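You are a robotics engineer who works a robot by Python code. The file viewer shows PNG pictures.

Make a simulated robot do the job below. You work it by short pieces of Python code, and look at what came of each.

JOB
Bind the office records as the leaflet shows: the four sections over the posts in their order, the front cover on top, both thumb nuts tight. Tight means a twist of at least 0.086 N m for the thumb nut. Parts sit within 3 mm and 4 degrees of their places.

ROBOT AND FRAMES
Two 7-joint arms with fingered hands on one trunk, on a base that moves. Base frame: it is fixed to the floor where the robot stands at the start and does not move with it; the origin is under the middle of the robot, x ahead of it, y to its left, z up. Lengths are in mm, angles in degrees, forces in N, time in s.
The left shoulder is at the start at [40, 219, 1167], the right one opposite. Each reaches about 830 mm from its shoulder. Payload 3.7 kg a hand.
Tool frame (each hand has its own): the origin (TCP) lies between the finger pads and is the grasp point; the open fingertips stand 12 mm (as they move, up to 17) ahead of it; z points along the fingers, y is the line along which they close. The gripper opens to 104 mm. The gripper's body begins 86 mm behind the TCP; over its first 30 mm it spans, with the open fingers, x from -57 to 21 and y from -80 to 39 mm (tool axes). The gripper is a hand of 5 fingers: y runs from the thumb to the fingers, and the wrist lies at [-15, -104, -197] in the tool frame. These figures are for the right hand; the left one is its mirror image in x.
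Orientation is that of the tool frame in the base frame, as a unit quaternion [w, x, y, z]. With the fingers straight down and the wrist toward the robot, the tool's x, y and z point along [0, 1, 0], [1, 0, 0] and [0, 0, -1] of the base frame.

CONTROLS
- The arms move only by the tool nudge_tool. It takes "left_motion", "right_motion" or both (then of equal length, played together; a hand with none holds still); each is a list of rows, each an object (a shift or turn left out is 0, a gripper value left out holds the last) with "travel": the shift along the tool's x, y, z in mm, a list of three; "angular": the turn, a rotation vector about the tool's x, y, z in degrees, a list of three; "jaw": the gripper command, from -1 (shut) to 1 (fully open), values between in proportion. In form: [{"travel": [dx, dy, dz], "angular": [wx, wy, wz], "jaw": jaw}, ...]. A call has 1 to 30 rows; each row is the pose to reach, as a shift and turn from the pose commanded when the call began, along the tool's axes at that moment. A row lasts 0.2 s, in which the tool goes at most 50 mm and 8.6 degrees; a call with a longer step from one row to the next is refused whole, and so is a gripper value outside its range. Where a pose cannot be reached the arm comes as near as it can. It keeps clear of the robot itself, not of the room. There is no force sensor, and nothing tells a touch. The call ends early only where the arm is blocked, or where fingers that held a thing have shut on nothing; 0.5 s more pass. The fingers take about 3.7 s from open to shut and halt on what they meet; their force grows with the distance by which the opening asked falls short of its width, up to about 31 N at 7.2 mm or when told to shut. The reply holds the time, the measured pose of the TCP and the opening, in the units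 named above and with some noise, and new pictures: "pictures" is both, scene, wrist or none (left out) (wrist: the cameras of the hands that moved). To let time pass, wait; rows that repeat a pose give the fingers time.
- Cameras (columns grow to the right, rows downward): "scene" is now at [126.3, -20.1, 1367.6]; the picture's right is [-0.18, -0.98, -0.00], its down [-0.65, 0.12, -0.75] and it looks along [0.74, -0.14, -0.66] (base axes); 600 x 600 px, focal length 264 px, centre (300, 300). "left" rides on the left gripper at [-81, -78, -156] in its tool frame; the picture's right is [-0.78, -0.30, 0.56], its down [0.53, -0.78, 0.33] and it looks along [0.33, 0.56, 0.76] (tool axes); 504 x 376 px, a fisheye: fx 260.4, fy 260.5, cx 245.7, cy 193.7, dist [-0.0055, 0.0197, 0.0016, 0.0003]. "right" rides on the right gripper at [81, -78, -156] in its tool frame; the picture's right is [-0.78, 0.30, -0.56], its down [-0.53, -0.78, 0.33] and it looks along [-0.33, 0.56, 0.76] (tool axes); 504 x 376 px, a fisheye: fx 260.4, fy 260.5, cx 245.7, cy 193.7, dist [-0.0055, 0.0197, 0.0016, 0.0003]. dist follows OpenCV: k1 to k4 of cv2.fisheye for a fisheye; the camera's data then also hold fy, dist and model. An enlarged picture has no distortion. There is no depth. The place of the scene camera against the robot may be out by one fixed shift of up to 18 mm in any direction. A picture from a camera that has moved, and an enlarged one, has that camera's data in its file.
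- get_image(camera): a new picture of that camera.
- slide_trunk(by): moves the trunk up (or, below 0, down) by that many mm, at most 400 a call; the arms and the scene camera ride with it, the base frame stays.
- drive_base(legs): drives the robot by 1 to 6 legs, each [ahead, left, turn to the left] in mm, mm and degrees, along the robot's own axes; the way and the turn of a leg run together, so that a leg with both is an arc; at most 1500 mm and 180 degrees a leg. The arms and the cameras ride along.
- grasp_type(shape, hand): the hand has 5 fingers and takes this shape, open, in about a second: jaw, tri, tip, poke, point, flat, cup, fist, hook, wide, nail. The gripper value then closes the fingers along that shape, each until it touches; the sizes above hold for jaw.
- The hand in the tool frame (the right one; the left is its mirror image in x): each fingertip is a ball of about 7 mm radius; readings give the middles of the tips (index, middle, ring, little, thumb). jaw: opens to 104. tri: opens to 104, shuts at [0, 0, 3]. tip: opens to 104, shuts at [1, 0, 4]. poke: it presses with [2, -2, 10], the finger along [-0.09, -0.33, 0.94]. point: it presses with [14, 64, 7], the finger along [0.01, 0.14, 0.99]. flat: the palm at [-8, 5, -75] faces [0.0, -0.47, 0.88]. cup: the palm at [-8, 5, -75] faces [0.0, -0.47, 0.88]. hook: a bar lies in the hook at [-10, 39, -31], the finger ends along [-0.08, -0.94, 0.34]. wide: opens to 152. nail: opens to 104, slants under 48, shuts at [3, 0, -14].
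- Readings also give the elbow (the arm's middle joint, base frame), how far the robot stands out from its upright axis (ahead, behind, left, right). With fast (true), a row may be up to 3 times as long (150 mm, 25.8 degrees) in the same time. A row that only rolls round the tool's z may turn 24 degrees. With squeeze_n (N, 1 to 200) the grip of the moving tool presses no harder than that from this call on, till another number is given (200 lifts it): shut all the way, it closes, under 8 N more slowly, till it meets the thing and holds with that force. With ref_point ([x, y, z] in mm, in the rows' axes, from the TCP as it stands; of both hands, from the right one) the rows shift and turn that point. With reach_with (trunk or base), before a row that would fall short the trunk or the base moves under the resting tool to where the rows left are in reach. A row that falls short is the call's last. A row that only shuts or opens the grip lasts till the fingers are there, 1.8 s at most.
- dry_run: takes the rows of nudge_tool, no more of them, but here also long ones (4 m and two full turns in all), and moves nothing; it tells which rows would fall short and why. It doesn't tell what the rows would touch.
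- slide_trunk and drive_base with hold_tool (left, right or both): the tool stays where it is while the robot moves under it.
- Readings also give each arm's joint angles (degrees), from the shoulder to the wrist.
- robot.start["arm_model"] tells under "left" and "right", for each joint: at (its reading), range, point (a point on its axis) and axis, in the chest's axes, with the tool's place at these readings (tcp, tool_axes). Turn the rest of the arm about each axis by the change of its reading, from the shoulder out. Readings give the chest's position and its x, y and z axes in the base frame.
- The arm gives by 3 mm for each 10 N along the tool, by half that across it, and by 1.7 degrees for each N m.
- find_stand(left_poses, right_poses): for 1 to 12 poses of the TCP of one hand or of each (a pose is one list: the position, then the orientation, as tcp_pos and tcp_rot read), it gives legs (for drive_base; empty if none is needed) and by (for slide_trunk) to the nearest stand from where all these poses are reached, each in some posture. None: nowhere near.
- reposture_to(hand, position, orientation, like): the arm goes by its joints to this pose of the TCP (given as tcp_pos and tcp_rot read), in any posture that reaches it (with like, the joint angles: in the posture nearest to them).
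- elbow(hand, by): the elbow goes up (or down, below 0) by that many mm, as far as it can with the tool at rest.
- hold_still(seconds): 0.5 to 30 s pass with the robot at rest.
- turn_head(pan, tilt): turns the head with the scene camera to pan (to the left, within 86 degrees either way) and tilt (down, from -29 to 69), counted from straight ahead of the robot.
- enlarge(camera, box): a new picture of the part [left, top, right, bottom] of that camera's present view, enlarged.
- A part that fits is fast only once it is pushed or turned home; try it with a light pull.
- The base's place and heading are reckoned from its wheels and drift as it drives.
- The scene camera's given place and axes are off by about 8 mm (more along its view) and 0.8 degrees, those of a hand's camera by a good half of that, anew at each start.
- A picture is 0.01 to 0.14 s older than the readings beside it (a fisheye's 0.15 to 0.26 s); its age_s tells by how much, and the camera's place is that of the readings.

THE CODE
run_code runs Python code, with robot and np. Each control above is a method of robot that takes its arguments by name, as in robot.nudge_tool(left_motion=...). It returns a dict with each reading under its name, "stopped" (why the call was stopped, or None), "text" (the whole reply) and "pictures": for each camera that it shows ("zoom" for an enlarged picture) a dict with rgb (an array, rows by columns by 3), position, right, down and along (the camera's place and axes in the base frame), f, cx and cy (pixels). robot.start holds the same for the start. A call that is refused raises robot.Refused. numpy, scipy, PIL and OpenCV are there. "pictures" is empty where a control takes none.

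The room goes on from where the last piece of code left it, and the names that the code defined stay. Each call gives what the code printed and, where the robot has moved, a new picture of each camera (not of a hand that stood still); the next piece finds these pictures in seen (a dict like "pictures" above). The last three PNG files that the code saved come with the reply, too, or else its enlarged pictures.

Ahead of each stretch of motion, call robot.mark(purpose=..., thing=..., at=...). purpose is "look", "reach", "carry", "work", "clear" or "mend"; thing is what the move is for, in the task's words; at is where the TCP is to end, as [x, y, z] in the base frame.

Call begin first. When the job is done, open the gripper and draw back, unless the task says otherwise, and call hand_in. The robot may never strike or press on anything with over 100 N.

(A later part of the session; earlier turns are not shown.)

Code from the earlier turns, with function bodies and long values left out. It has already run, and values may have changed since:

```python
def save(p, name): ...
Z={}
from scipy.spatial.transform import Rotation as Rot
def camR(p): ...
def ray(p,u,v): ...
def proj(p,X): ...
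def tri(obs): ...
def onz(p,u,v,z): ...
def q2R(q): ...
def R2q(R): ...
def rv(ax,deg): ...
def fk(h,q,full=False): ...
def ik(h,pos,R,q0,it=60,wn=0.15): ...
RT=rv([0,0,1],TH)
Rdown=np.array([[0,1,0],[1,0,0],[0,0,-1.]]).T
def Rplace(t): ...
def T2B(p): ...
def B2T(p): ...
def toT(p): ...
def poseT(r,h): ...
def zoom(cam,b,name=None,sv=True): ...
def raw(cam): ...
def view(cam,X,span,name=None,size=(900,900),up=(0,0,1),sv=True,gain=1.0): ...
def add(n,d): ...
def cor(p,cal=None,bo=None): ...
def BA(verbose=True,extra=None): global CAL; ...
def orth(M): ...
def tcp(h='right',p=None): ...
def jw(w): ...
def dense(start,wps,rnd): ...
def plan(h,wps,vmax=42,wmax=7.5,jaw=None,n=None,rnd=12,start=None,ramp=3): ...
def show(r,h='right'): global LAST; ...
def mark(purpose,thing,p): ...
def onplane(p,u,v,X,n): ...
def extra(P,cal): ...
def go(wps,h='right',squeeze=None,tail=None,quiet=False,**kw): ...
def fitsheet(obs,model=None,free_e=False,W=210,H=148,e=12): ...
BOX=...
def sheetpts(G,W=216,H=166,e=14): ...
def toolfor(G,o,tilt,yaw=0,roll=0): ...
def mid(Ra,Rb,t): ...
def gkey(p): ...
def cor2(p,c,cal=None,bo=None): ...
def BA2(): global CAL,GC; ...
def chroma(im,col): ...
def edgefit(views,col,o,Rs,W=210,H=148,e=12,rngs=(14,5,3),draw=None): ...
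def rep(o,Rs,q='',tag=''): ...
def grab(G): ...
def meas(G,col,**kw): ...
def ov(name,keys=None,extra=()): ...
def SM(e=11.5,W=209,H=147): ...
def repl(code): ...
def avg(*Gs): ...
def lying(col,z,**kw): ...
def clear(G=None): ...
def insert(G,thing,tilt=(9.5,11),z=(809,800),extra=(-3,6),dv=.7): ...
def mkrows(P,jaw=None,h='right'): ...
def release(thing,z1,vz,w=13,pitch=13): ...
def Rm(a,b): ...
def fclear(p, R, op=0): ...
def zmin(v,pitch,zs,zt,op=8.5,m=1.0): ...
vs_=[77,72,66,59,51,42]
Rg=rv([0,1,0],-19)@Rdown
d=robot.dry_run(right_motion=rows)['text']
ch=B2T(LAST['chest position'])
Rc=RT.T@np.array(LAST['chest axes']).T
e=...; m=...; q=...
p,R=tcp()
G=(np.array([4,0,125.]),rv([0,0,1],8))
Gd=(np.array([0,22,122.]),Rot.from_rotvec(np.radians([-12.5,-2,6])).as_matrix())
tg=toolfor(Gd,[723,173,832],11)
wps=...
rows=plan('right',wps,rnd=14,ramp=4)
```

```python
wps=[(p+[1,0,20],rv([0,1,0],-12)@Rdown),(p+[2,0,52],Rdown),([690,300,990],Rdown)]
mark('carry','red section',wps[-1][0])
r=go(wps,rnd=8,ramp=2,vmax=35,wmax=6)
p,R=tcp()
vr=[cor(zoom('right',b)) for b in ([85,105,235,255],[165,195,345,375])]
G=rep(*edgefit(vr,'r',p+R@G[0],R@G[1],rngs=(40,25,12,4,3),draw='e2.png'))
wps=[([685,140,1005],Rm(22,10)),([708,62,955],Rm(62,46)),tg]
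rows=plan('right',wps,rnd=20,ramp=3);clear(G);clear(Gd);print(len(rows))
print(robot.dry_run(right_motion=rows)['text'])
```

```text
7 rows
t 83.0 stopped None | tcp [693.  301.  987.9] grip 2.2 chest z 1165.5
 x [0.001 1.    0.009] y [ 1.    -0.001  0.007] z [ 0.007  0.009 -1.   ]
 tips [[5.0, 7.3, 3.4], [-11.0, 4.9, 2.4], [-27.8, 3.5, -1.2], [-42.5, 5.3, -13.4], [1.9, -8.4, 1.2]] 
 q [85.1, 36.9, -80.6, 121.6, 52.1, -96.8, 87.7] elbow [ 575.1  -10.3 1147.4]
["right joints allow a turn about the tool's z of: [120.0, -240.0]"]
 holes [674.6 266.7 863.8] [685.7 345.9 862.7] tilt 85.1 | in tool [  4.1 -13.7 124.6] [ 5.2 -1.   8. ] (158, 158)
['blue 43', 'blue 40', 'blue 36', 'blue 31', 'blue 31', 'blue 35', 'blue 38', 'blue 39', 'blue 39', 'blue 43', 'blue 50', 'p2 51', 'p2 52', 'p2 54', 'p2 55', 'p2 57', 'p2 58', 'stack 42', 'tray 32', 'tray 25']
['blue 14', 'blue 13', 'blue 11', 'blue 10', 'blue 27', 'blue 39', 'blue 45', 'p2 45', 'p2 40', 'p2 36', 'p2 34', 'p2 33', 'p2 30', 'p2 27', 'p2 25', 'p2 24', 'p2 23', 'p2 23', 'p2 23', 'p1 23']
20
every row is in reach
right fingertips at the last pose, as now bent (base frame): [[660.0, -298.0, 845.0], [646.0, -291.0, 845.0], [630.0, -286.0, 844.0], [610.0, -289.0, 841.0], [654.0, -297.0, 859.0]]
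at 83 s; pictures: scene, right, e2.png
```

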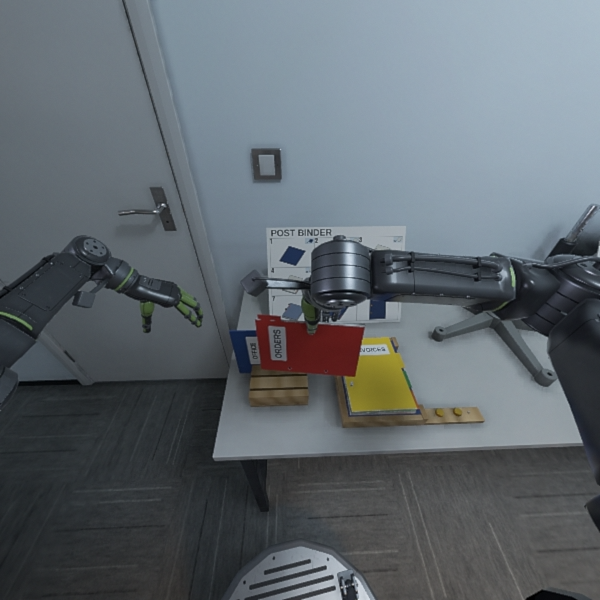

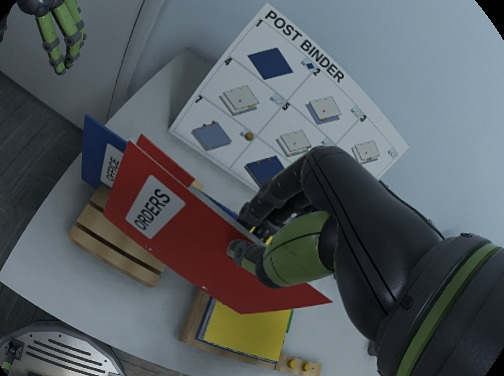

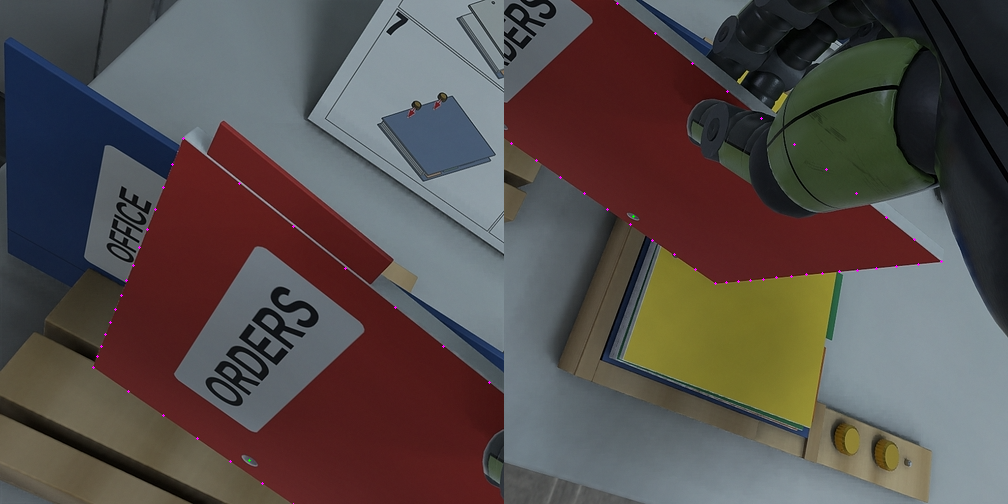

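```python
view('right',[618,-10,765],150,'n_r1',size=(700,700),sv=False)
mark('carry','red section',tg[0])
r=go(wps,rnd=20,ramp=3)
view('scene',[722,120,820],330,'s3',gain=1.4)
Gr,Gs=meas(Gd,'r')
```

```text
20 rows
t 87.5 stopped None | tcp [715.2  47.9 853. ] grip 1.1 chest z 1165.5
 x [ 0.994 -0.027  0.108] y [ 0.109  0.026 -0.994] z [0.024 0.999 0.029]
 tips [[4.9, 6.4, 2.9], [-11.3, 5.7, 2.4], [-27.0, 2.7, -0.8], [-42.0, 5.4, -12.9], [0.2, -8.8, 3.7]] 
 q [43.8, 70.2, -68.4, 67.6, 145.1, -67.6, 65.2] elbow [ 418.1 -146.8 1079.8]
["right joints allow a turn about the tool's z of: [50.0, -130.0]"]
right holes [682.9 173.1 838.6] [762.9 171.7 839.1] tilt 8.4 | in tool [  2.7  18.1 124.2] [-10.   -0.9   5.8] (175, 175)
scene holes [682.7 171.9 838.6] [762.6 170.8 837.5] tilt 8.6 | in tool [  2.4  18.9 123.1] [-10.2  -1.2   7. ] (153, 146)
at 88 s; pictures: scene, right, s3.png, e2.png, e1.png
```

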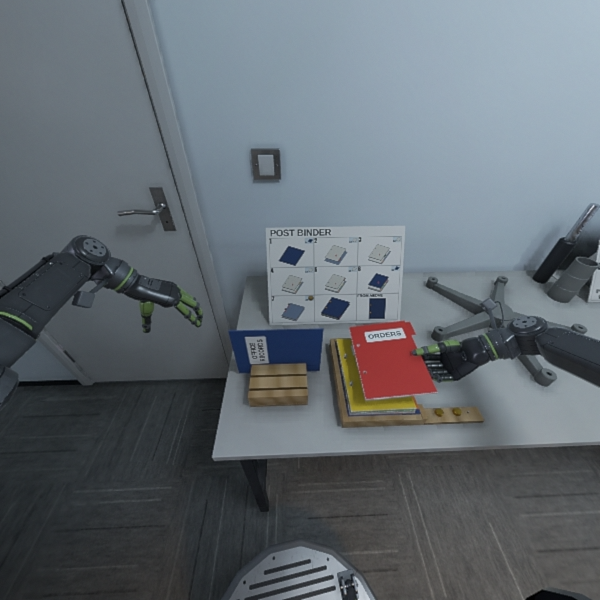

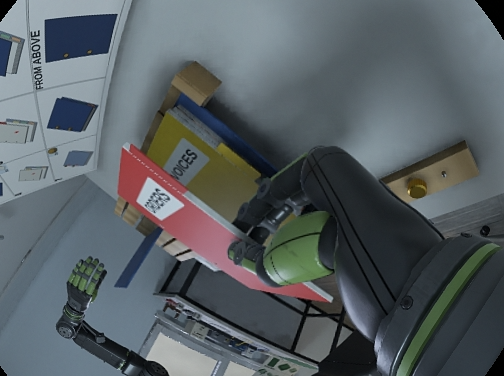

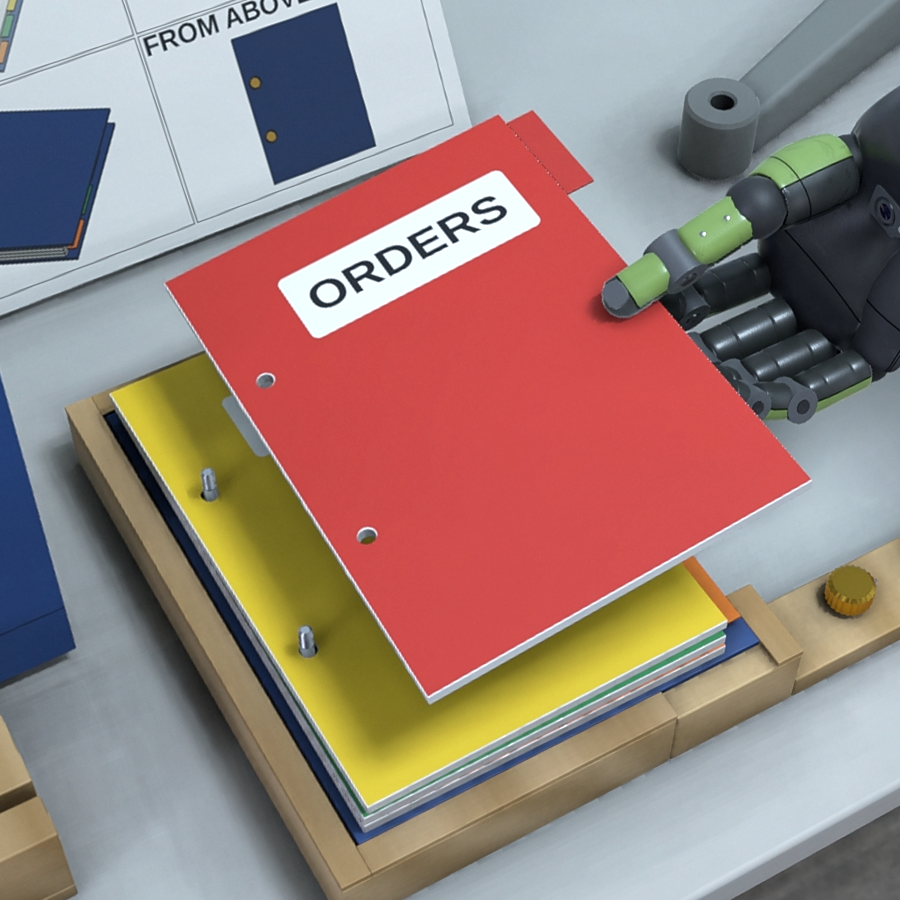

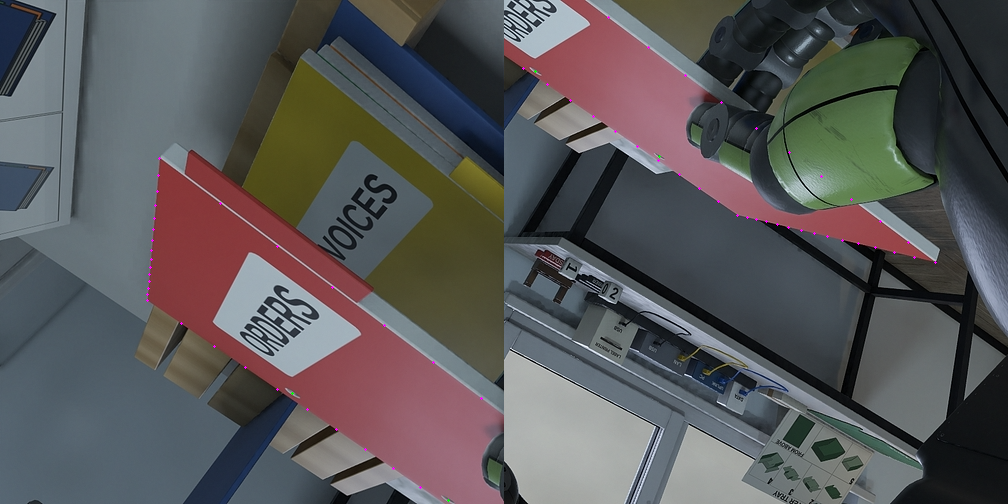

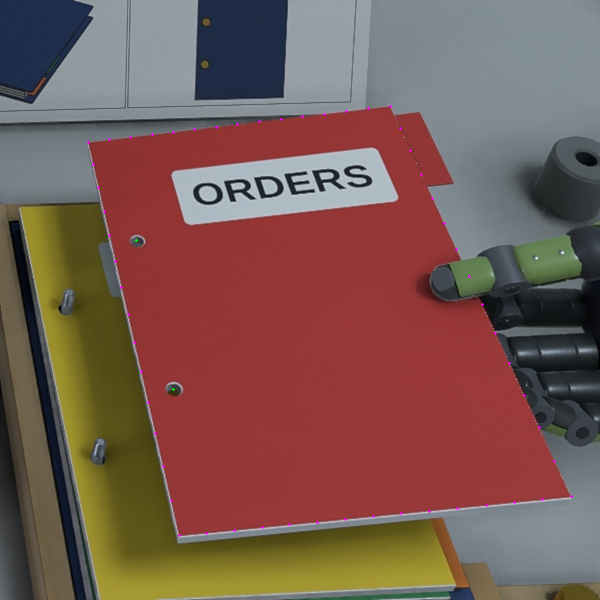

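```python
P1=onz(cor(Z['s3']),305.5,630,802.8);P2=onz(cor(Z['s3']),207.7,472,802.8);print(P1,P2)
PC=(P1+P2)/2;PY=np.degrees(np.arctan2(P2[1]-P1[1],P2[0]-P1[0]))
G=avg(Gr,Gs)
t1=toolfor(G,PC+[0,-3,21],11,yaw=PY);tg=toolfor(G,PC+[0,1.3,13],11,yaw=PY)
mark('carry','red section',tg[0])
r=go([t1,tg],vmax=9,wmax=2.5,ramp=3,rnd=2,squeeze=14.5)
r=robot.hold_still(seconds=.5);print(r['right_fingertips'])
Gr,Gs=meas(G,'r')
view('left',[690,198,805],70,'l4',gain=1.2,size=(600,600));
```

```text
[681.  198.1 802.8] [760.9 197.9 802.8]
6 rows
t 89.7 stopped None | tcp [715.8  77.6 834.5] grip 2.1 chest z 1165.5
 x [ 0.994 -0.009  0.107] y [ 0.107 -0.015 -0.994] z [ 0.01   1.    -0.014]
 tips [[7.1, 5.9, 3.0], [-11.3, 5.7, 2.4], [-28.0, 2.6, 0.1], [-42.0, 5.4, -12.9], [0.2, -8.8, 3.7]] 
 q [43.7, 68.4, -69.2, 71.6, 141.0, -62.4, 68.3] elbow [ 425.6 -142.5 1074.3]
["right joints allow a turn about the tool's z of: [50.0, -130.0]"]
[[7.1, 5.9, 3.0], [-11.3, 5.7, 2.4], [-28.0, 2.6, 0.1], [-42.0, 5.4, -12.9], [0.2, -8.8, 3.7]]
right holes [680.8 200.3 810.5] [760.8 200.4 811.3] tilt 13.0 | in tool [  1.4  22.4 123. ] [-12.2  -1.2   5.5] (178, 178)
scene holes [680.6 199.2 810.7] [760.6 199.6 811.2] tilt 13.0 | in tool [  1.1  22.3 122.1] [-12.2  -1.4   5.6] (155, 149)
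at 90 s; pictures: scene, right, e2.png, e1.png, l4.png
```

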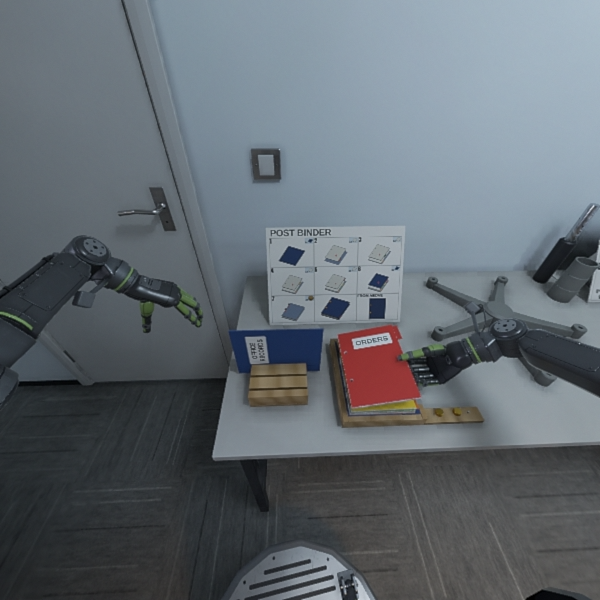

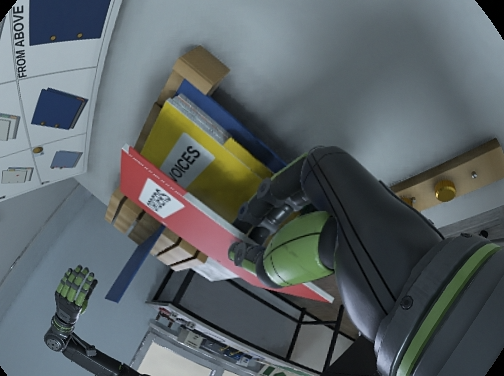

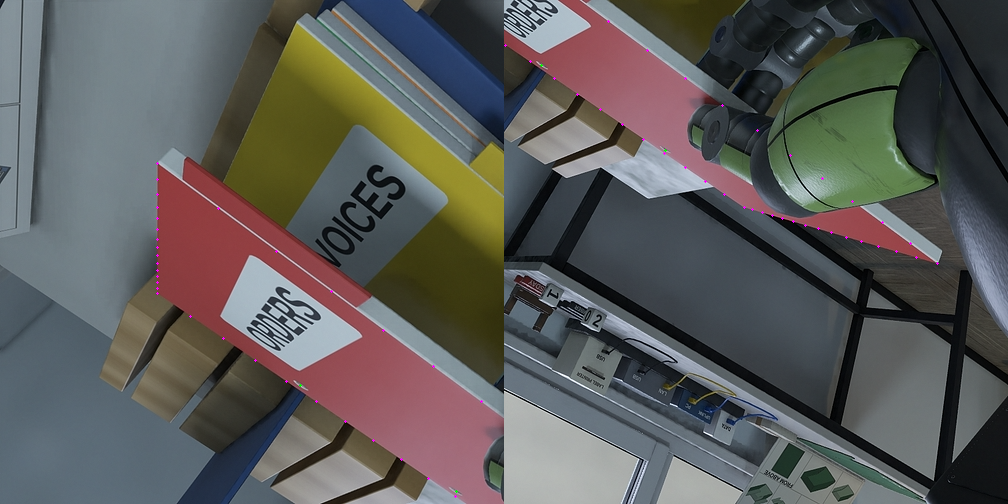

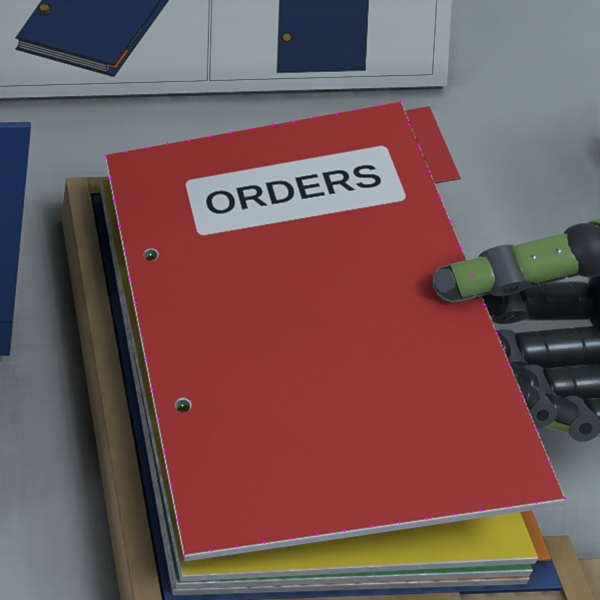

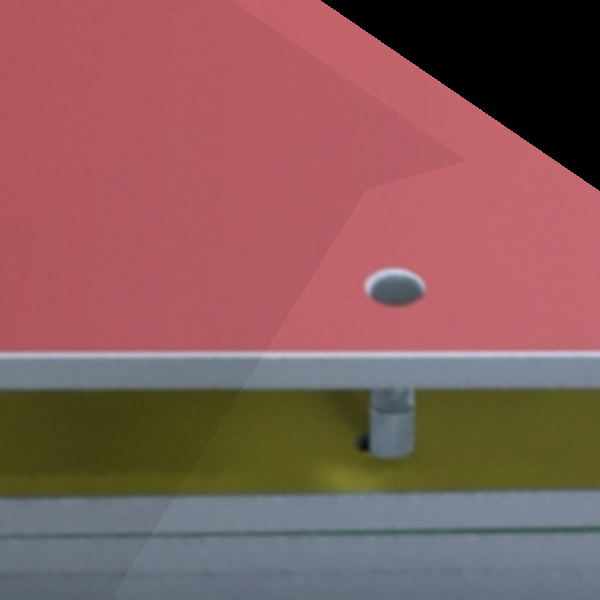

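```python
p,R=tcp();G=avg(Gr,Gs);G=(R.T@(np.array([720.7,199.5,810.9])-p),G[1])
t2=toolfor(G,[721,198.7,803],13);c=fclear(*t2),fclear(t2[0]+[0,-.7,-4],rv([1,0,0],-10)@t2[1]);print(t2[0],c)
assert c[0][0]>789 and c[1][0]>789
r=insert(G,'red section',tilt=(12.8,13),z=(808.3,803),extra=(-4,10),dv=.9)
Gr,Gs=meas((G[0]-[0,14,0],rv([1,0,0],7)@G[1]),'r')
view('scene',[722,130,800],300,'s3',gain=1.4);
```

```text
[716.   76.9 826.8] ([791.7, 785.7], [792.8, 789.1])
t 92.4 stopped None | tcp [713.8  78.1 822.9] grip 0.6 chest z 1165.9
 x [0.995 0.009 0.104] y [ 0.104 -0.186 -0.977] z [ 0.01   0.982 -0.186]
 tips [[6.4, 7.4, 4.7], [-10.6, 6.0, 3.5], [-28.0, 2.6, 0.1], [-42.0, 5.4, -12.9], [0.2, -8.8, 3.7]] 
 q [47.8, 70.4, -72.3, 77.9, 129.0, -57.8, 78.5] elbow [ 424.7 -147.2 1089.1]
["right joints allow a turn about the tool's z of: [60.0, -140.0]"]
right holes [678.9 200.4 794.8] [758.9 200.2 794.3] tilt 14.7 | in tool [  3.3   5.4 125.4] [-3.9 -0.7  6.4] (165, 165)
scene holes [680.3 198.9 798.1] [760.3 198.7 797.1] tilt 13.7 | in tool [  5.    2.9 123.3] [-3.  -0.8  6.7] (156, 147)
at 92 s; pictures: scene, right, e2.png, e1.png, s3.png
```

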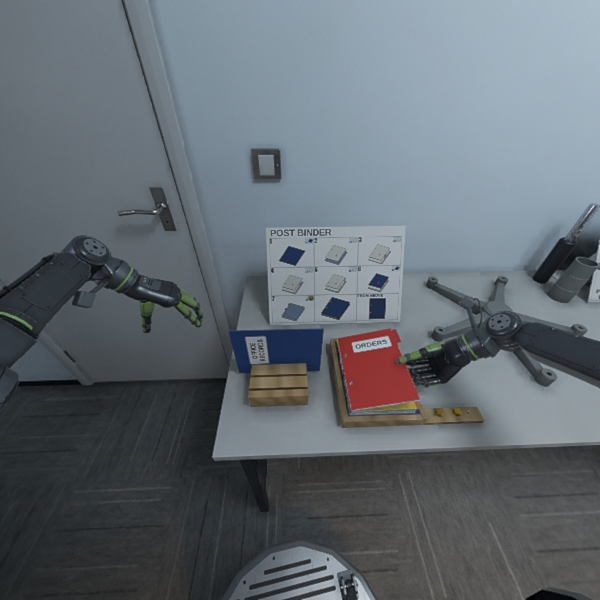

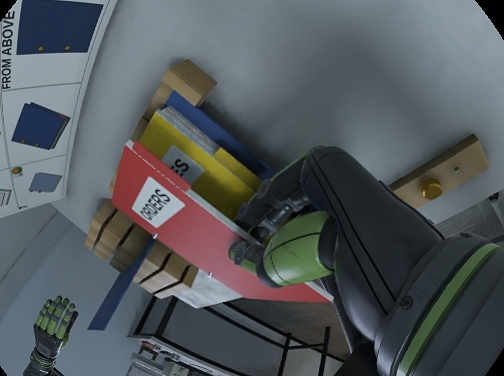

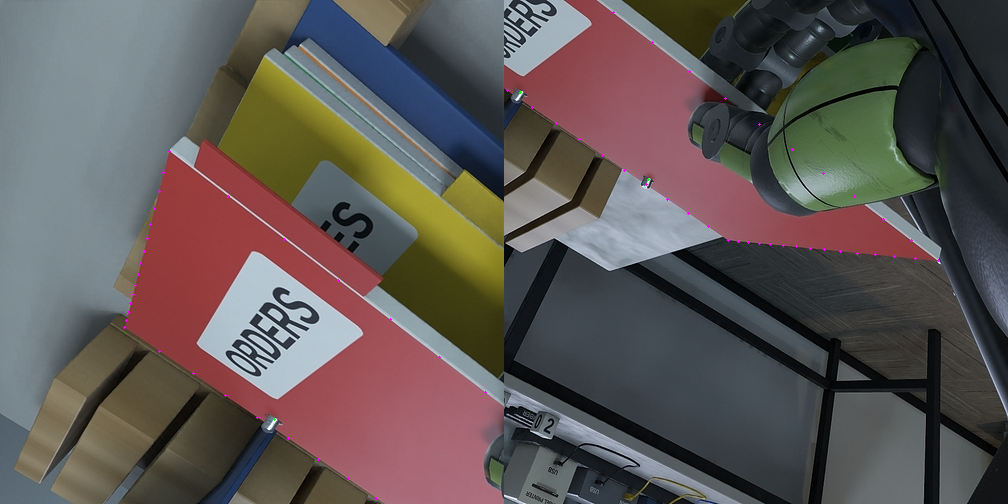

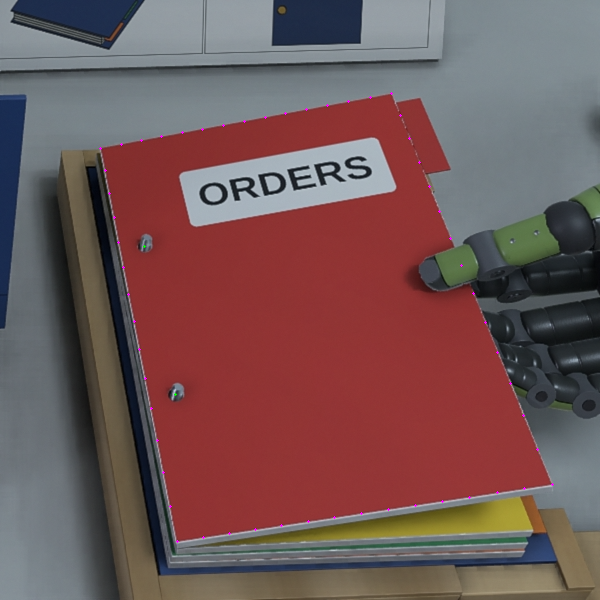

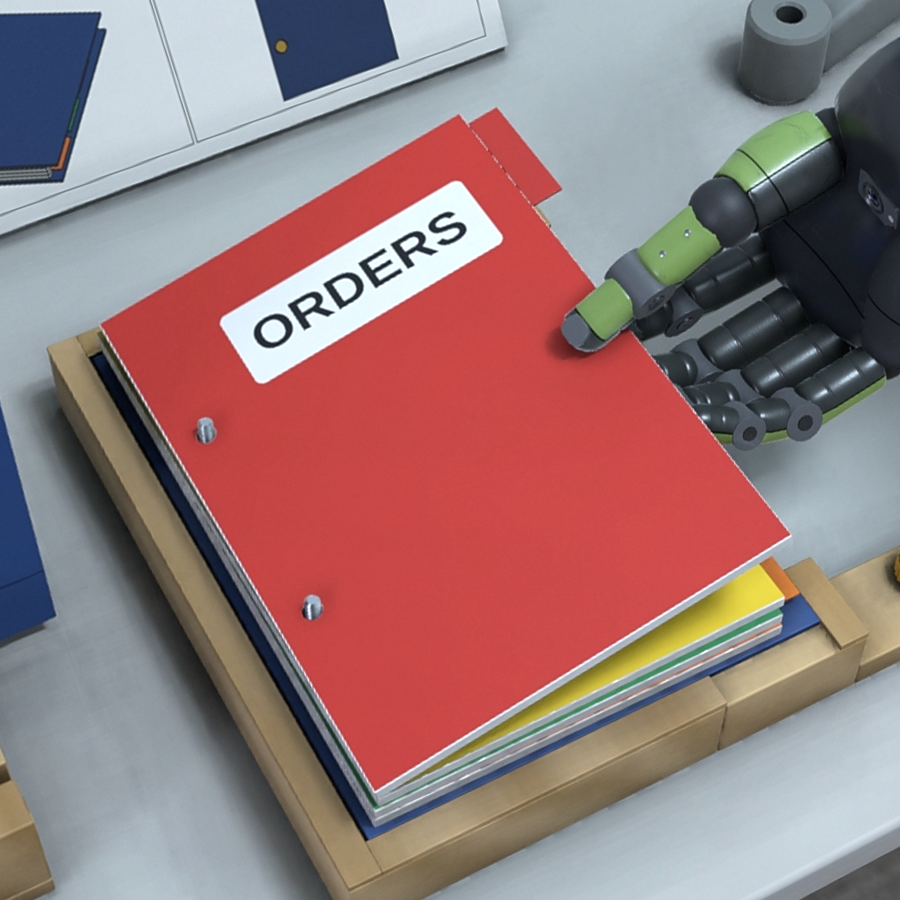

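```python
print([zmin(v,17,789.5,786) for v in vs_])
r=release('red section',824.3,[(72,823.8),(66,822),(59,820.5),(51,816),(42,811),(32,810),(22,813)],pitch=17)
view('scene',[722,130,790],300,'s3',gain=1.4);lying('r',794);
view('scene',[750,370,850],280,'s4',gain=1.6);ov('s4',['b_TL','b_TR'])
```

```text
[823.9, 823.0, 820.6, 819.5, 811.8, 0]
t 94.8 stopped None | tcp [712.6  22.2 812.1] grip 13.9 chest z 1165.9
 x [ 1.    -0.014 -0.002] y [-0.006 -0.295 -0.955] z [ 0.013  0.955 -0.295]
 tips [[6.1, 13.6, 3.7], [-11.0, 14.0, 3.6], [-28.2, 14.0, -0.5], [-43.3, 15.5, -11.5], [-0.2, -15.2, 2.4]] 
 q [50.4, 70.5, -73.2, 70.2, 124.0, -66.4, 81.5] elbow [ 427.5 -147.6 1092.7]
["right joints allow a turn about the tool's z of: [50.0, -130.0]"]
lying r holes [679.9 198.9 794.5] [759.9 198.9 794.3] tilt -0.0 | in tool [  4.8 -35.3 174.1] [17.2 -0.8 -0.1] (152, 152)
at 95 s; pictures: scene, right, s3.png, e1.png, s4.png
```

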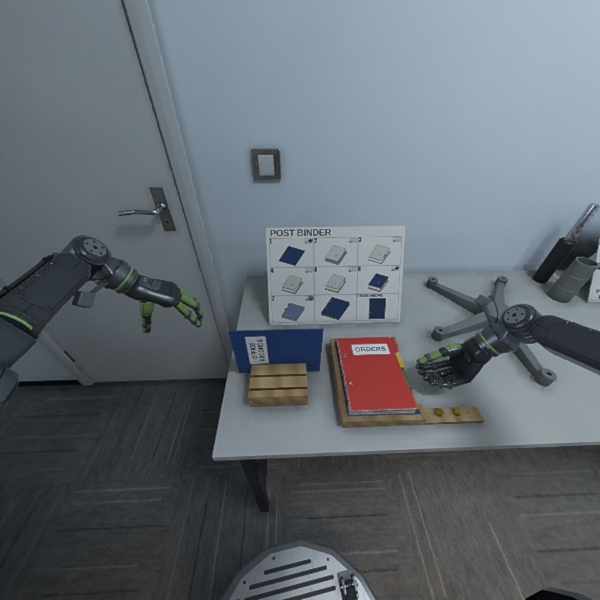

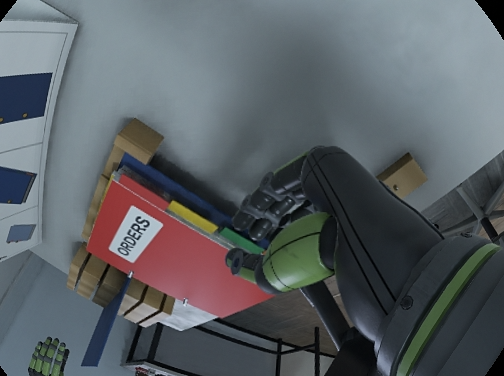

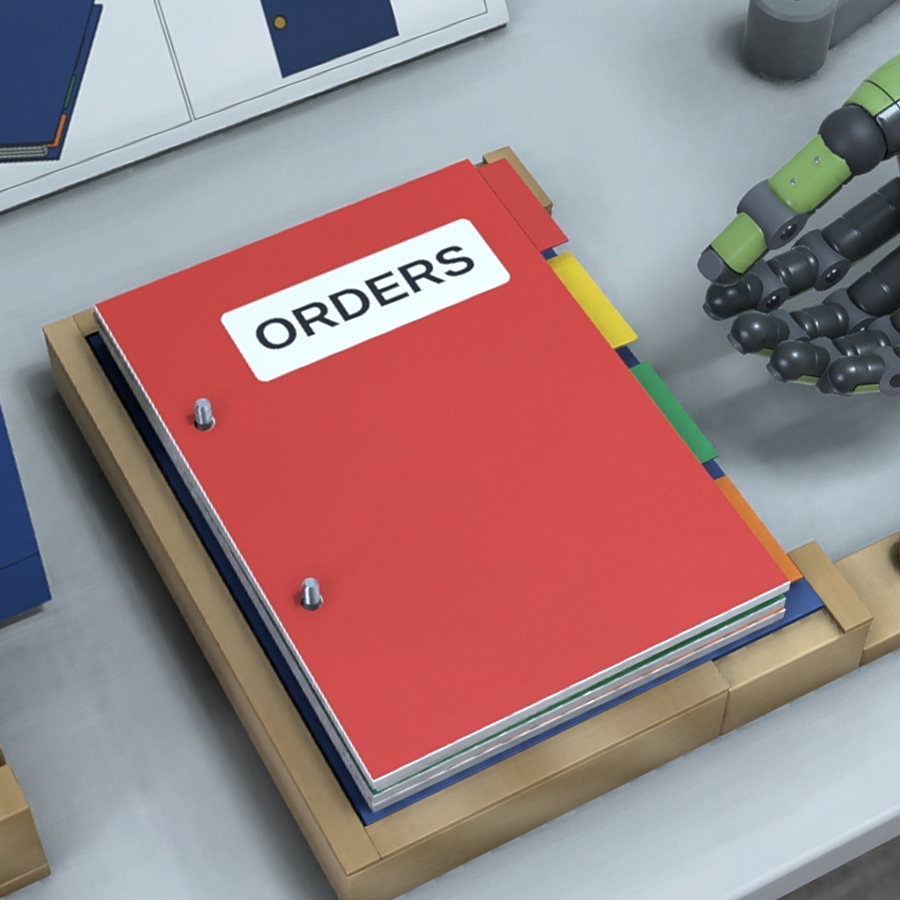

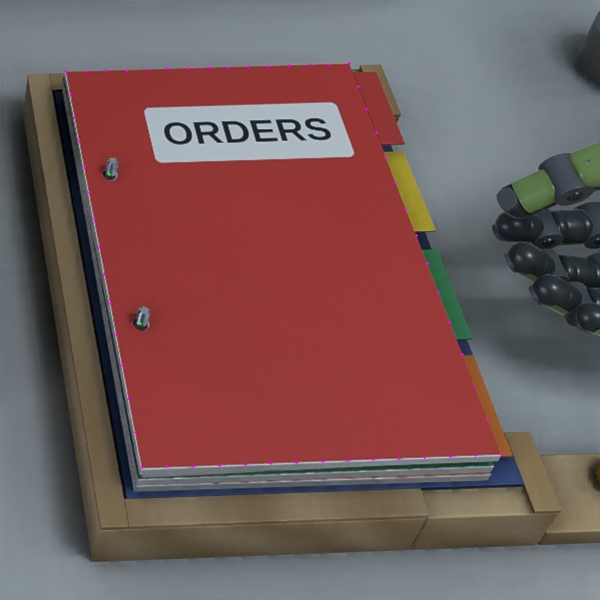

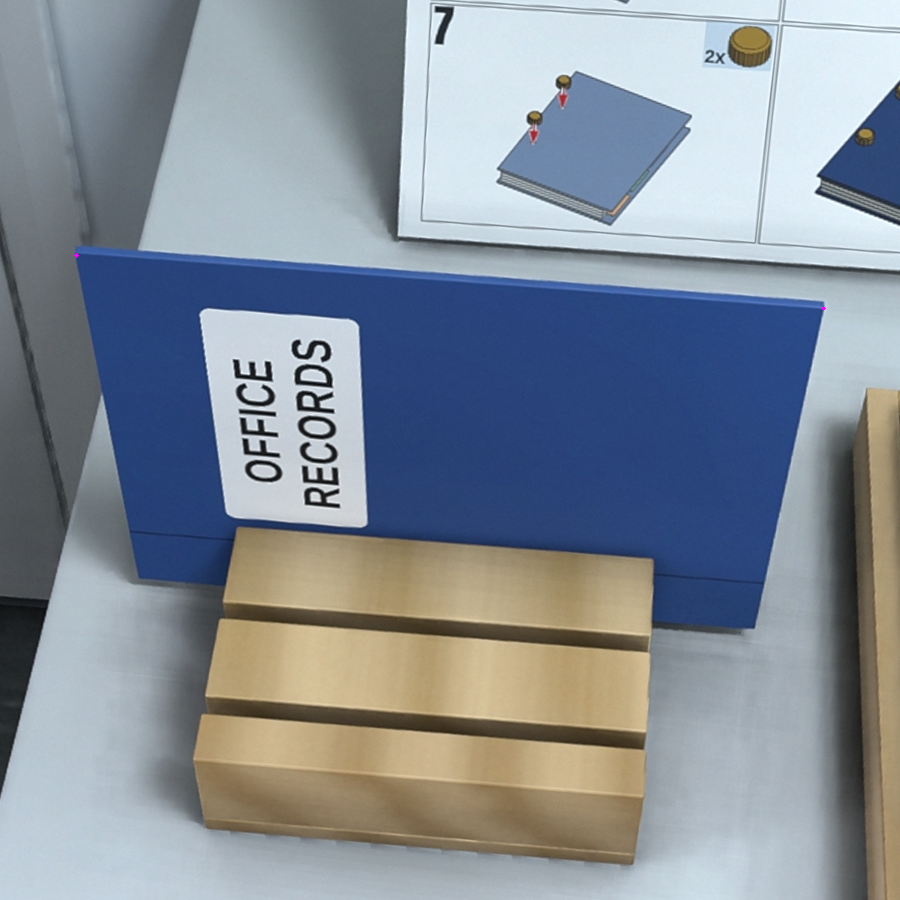

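```python
BOX['stack']=([613,50,742],[830,212,795])
p,R=tcp();Rg=Rdown
wps=[([715,35,890],mid(R,Rg,.15)),([740,215,1000],mid(R,Rg,.65)),([752,369,978],Rg),([752,369,905],Rg)]
rows=plan('right',wps,rnd=20,jaw=jw(20),ramp=4);clear();print(len(rows))
d=robot.dry_run(right_motion=rows)['text'];print(d)
if d.startswith('every row'):
    mark('reach','front cover',wps[-1][0])
    r=go(wps,rnd=20,jaw=jw(20),ramp=4)
    view('right',[751,371,905],150,'r3',up=(1,0,1),gain=1.3,size=(700,700));ov('r3',extra=[(749.7,v,914.4) for v in range(330,460,10)])
    view('left',[751,371,905],150,'l3',gain=1.4,size=(700,700));
```

```text
['stack 24', 'stack 28', 'stack 46', 'stack 67', 'stack 78', 'stack 90', 'stack 103', 'blue 115', 'blue 101', 'blue 89', 'blue 81', 'blue 75', 'blue 65', 'blue 57', 'blue 53', 'blue 53', 'blue 44', 'blue 22', 'blue 20', 'blue 20']
20
every row is in reach
right fingertips at the last pose, as now bent (base frame): [[854.0, -40.0, 902.0], [846.0, -55.0, 902.0], [838.0, -70.0, 906.0], [833.0, -84.0, 918.0], [826.0, -32.0, 903.0]]
20 rows
t 99.9 stopped None | tcp [756.1 364.6 907. ] grip 19.0 chest z 1168.3
 x [ 0.006  1.    -0.004] y [ 1.    -0.006 -0.001] z [-0.001 -0.004 -1.   ]
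 tips [[5.6, 17.1, 4.0], [-11.0, 17.3, 3.9], [-28.0, 17.2, 0.6], [-42.9, 19.3, -12.3], [-0.4, -17.6, 2.8]] 
 q [82.5, 23.4, -92.1, 99.0, 45.2, -83.4, 87.7] elbow [ 596.8   61.4 1128. ]
["right joints allow a turn about the tool's z of: [120.0, -160.0]"]
at 100 s; pictures: scene, right, r3.png, l3.png
```

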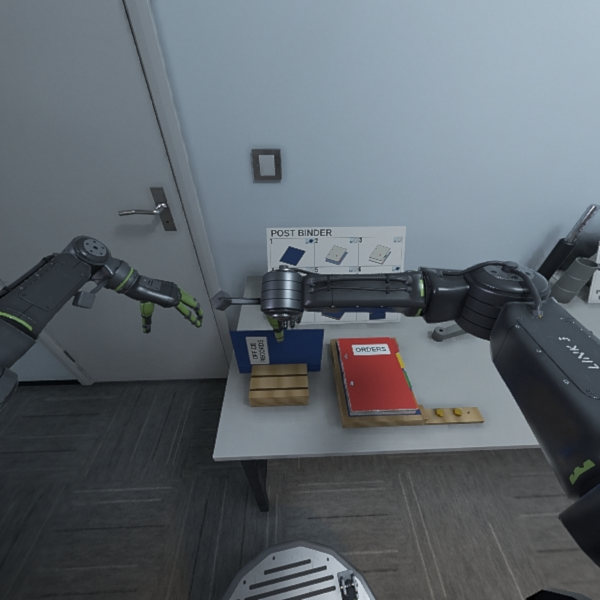

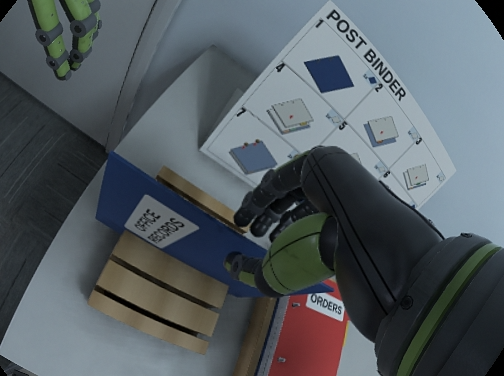

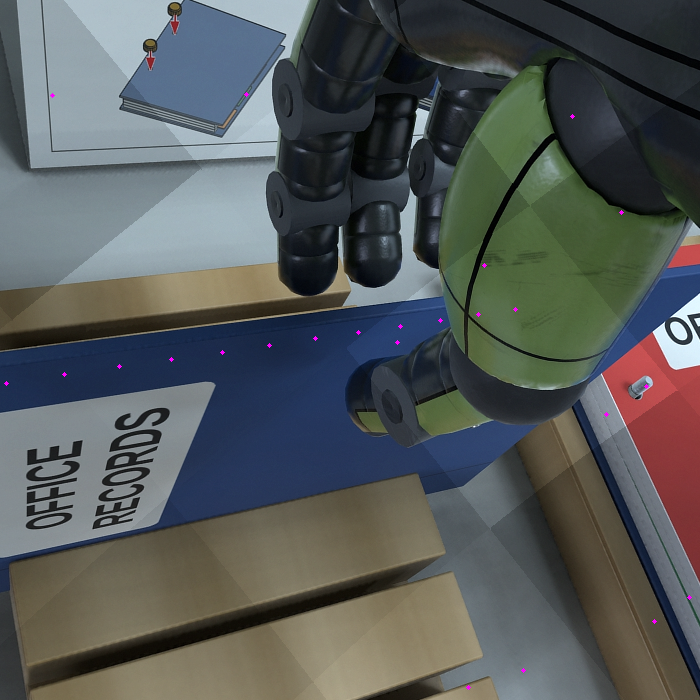

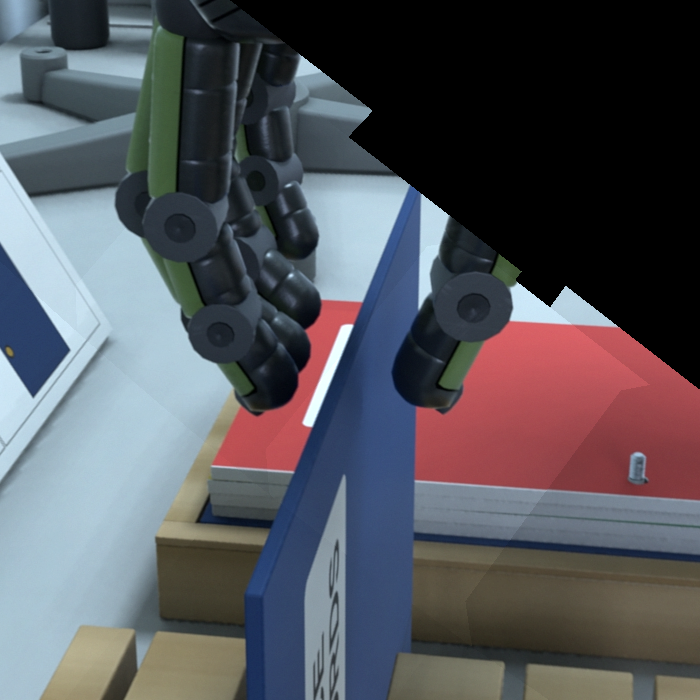

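```python
print(onz(cor(Z['r3']),0,360,914.4),onz(cor(Z['r3']),440,306,914.4),onplane(Z['l3'],262,598,[0,478.7,0],np.array([0,1,0])))
mark('reach','front cover',[756,368,903])
r=go([([756.3,368,902.7],Rdown)],vmax=6,ramp=1,jaw=jw(12),tail=[-1],squeeze=15)
view('left',[751,371,905],150,'l3',gain=1.4,size=(700,700));
BOX.pop('blue')
p,R=tcp()
G=(np.array([3,0,139.]),rv([0,0,1],8))
Gd=(np.array([1,26,135.]),Rot.from_rotvec(np.radians([-12.5,-1,6])).as_matrix())
tg=toolfor(Gd,[722,170,838],10);print(tg[0])
wps=[(p+[0,0,60],Rdown),([745,260,1005],Rm(8,0)),([730,140,1005],Rm(34,14)),([720,55,955],Rm(65,48)),tg]
rows=plan('right',wps,rnd=16,ramp=4);clear(G);clear(Gd);print(len(rows))
print(robot.dry_run(right_motion=rows)['text'])
```

```text
[754.5 440.3 914.4] [753.3 348.7 914.4] [751.5 478.7 913. ]
2 rows
t 101.6 stopped None | tcp [754.3 368.5 903.2] grip 0.0 chest z 1168.3
 x [-0.008  1.     0.002] y [ 1.     0.008 -0.003] z [-0.003  0.002 -1.   ]
 tips [[6.2, 2.9, 4.0], [-11.7, 3.2, 4.2], [-28.0, 3.2, 1.4], [-43.5, 3.1, -12.3], [0.1, -9.6, 2.8]] 
 q [82.0, 23.2, -92.2, 98.6, 44.8, -82.4, 87.4] elbow [ 595.9   62.7 1124.5]
["right joints allow a turn about the tool's z of: [120.0, -150.0]"]
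[717.5  34.  857.8]
['rack 0', 'rack 0', 'rack 24', 'stack 33', 'stack 47', 'stack 56', 'p1 56', 'p1 57', 'p2 54', 'p2 50', 'p2 47', 'p2 43', 'p2 40', 'p2 38', 'p2 37', 'p2 37', 'p2 38', 'p2 41', 'p2 44', 'p2 47', 'p2 50', 'stack 45', 'stack 39', 'stack 36']
['rack 0', 'rack 0', 'rack 28', 'p2 33', 'p2 44', 'p2 53', 'p2 52', 'p2 51', 'p2 49', 'p2 45', 'p2 40', 'p2 35', 'p2 32', 'p2 30', 'stack 30', 'stack 27', 'stack 26', 'p2 25', 'p2 24', 'p2 25', 'p2 26', 'p2 28', 'p2 29', 'p1 30']
24
every row is in reach
right fingertips at the last pose, as now bent (base frame): [[656.0, -311.0, 853.0], [641.0, -303.0, 850.0], [625.0, -297.0, 849.0], [606.0, -301.0, 847.0], [649.0, -309.0, 864.0]]
at 102 s; pictures: scene, right, l3.png
```

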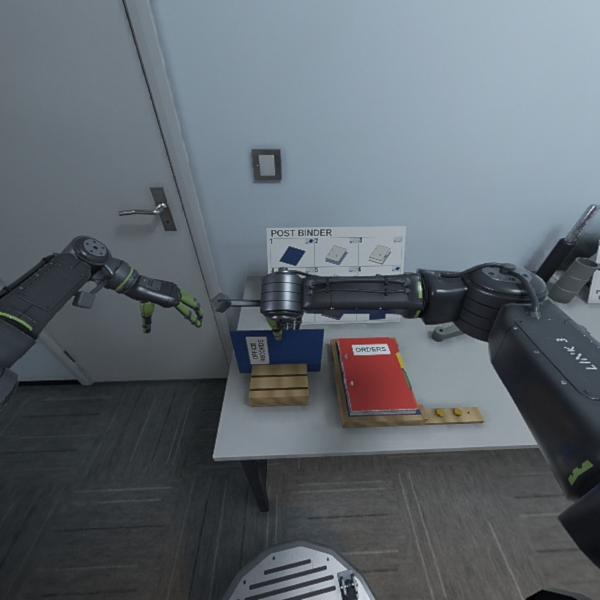

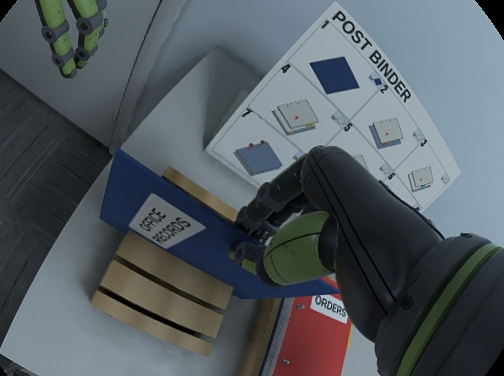

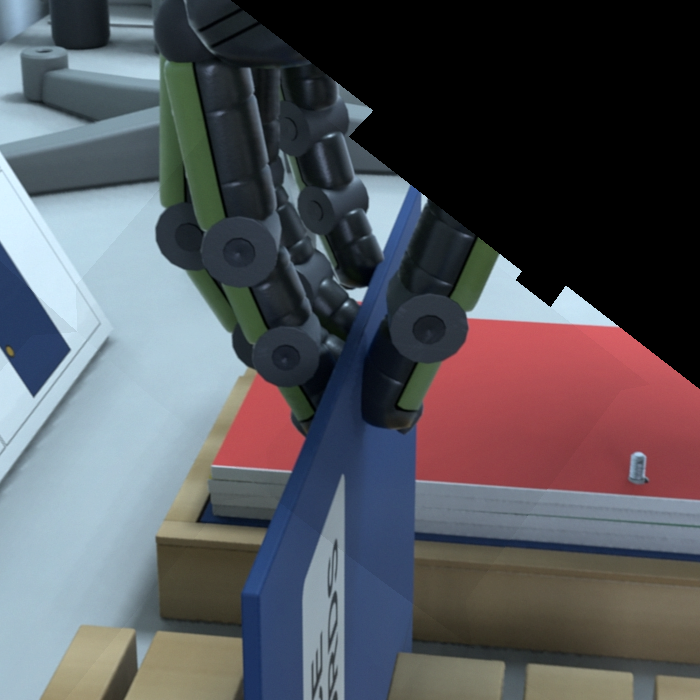

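```python
mark('carry','front cover',tg[0])
r=go(wps,rnd=16,ramp=4)
view('scene',[722,120,820],330,'s3',gain=1.6)
view('right',[760,120,830],380,'r4',gain=1.3,size=(1100,800));
```

```text
24 rows
t 107.5 stopped None | tcp [716.7  35.5 854.8] grip 0.0 chest z 1166.6
 x [ 0.994 -0.01   0.111] y [ 0.111  0.042 -0.993] z [0.005 0.999 0.043]
 tips [[6.3, 5.3, 4.2], [-11.7, 3.2, 4.2], [-28.4, 3.7, -0.4], [-42.0, 0.6, -12.0], [0.1, -7.6, 3.2]] 
 q [46.9, 69.3, -72.1, 63.2, 147.6, -71.2, 62.0] elbow [ 427.7 -145.  1087.6]
["right joints allow a turn about the tool's z of: [40.0, -120.0]"]
at 107 s; pictures: scene, right, s3.png, r4.png
```

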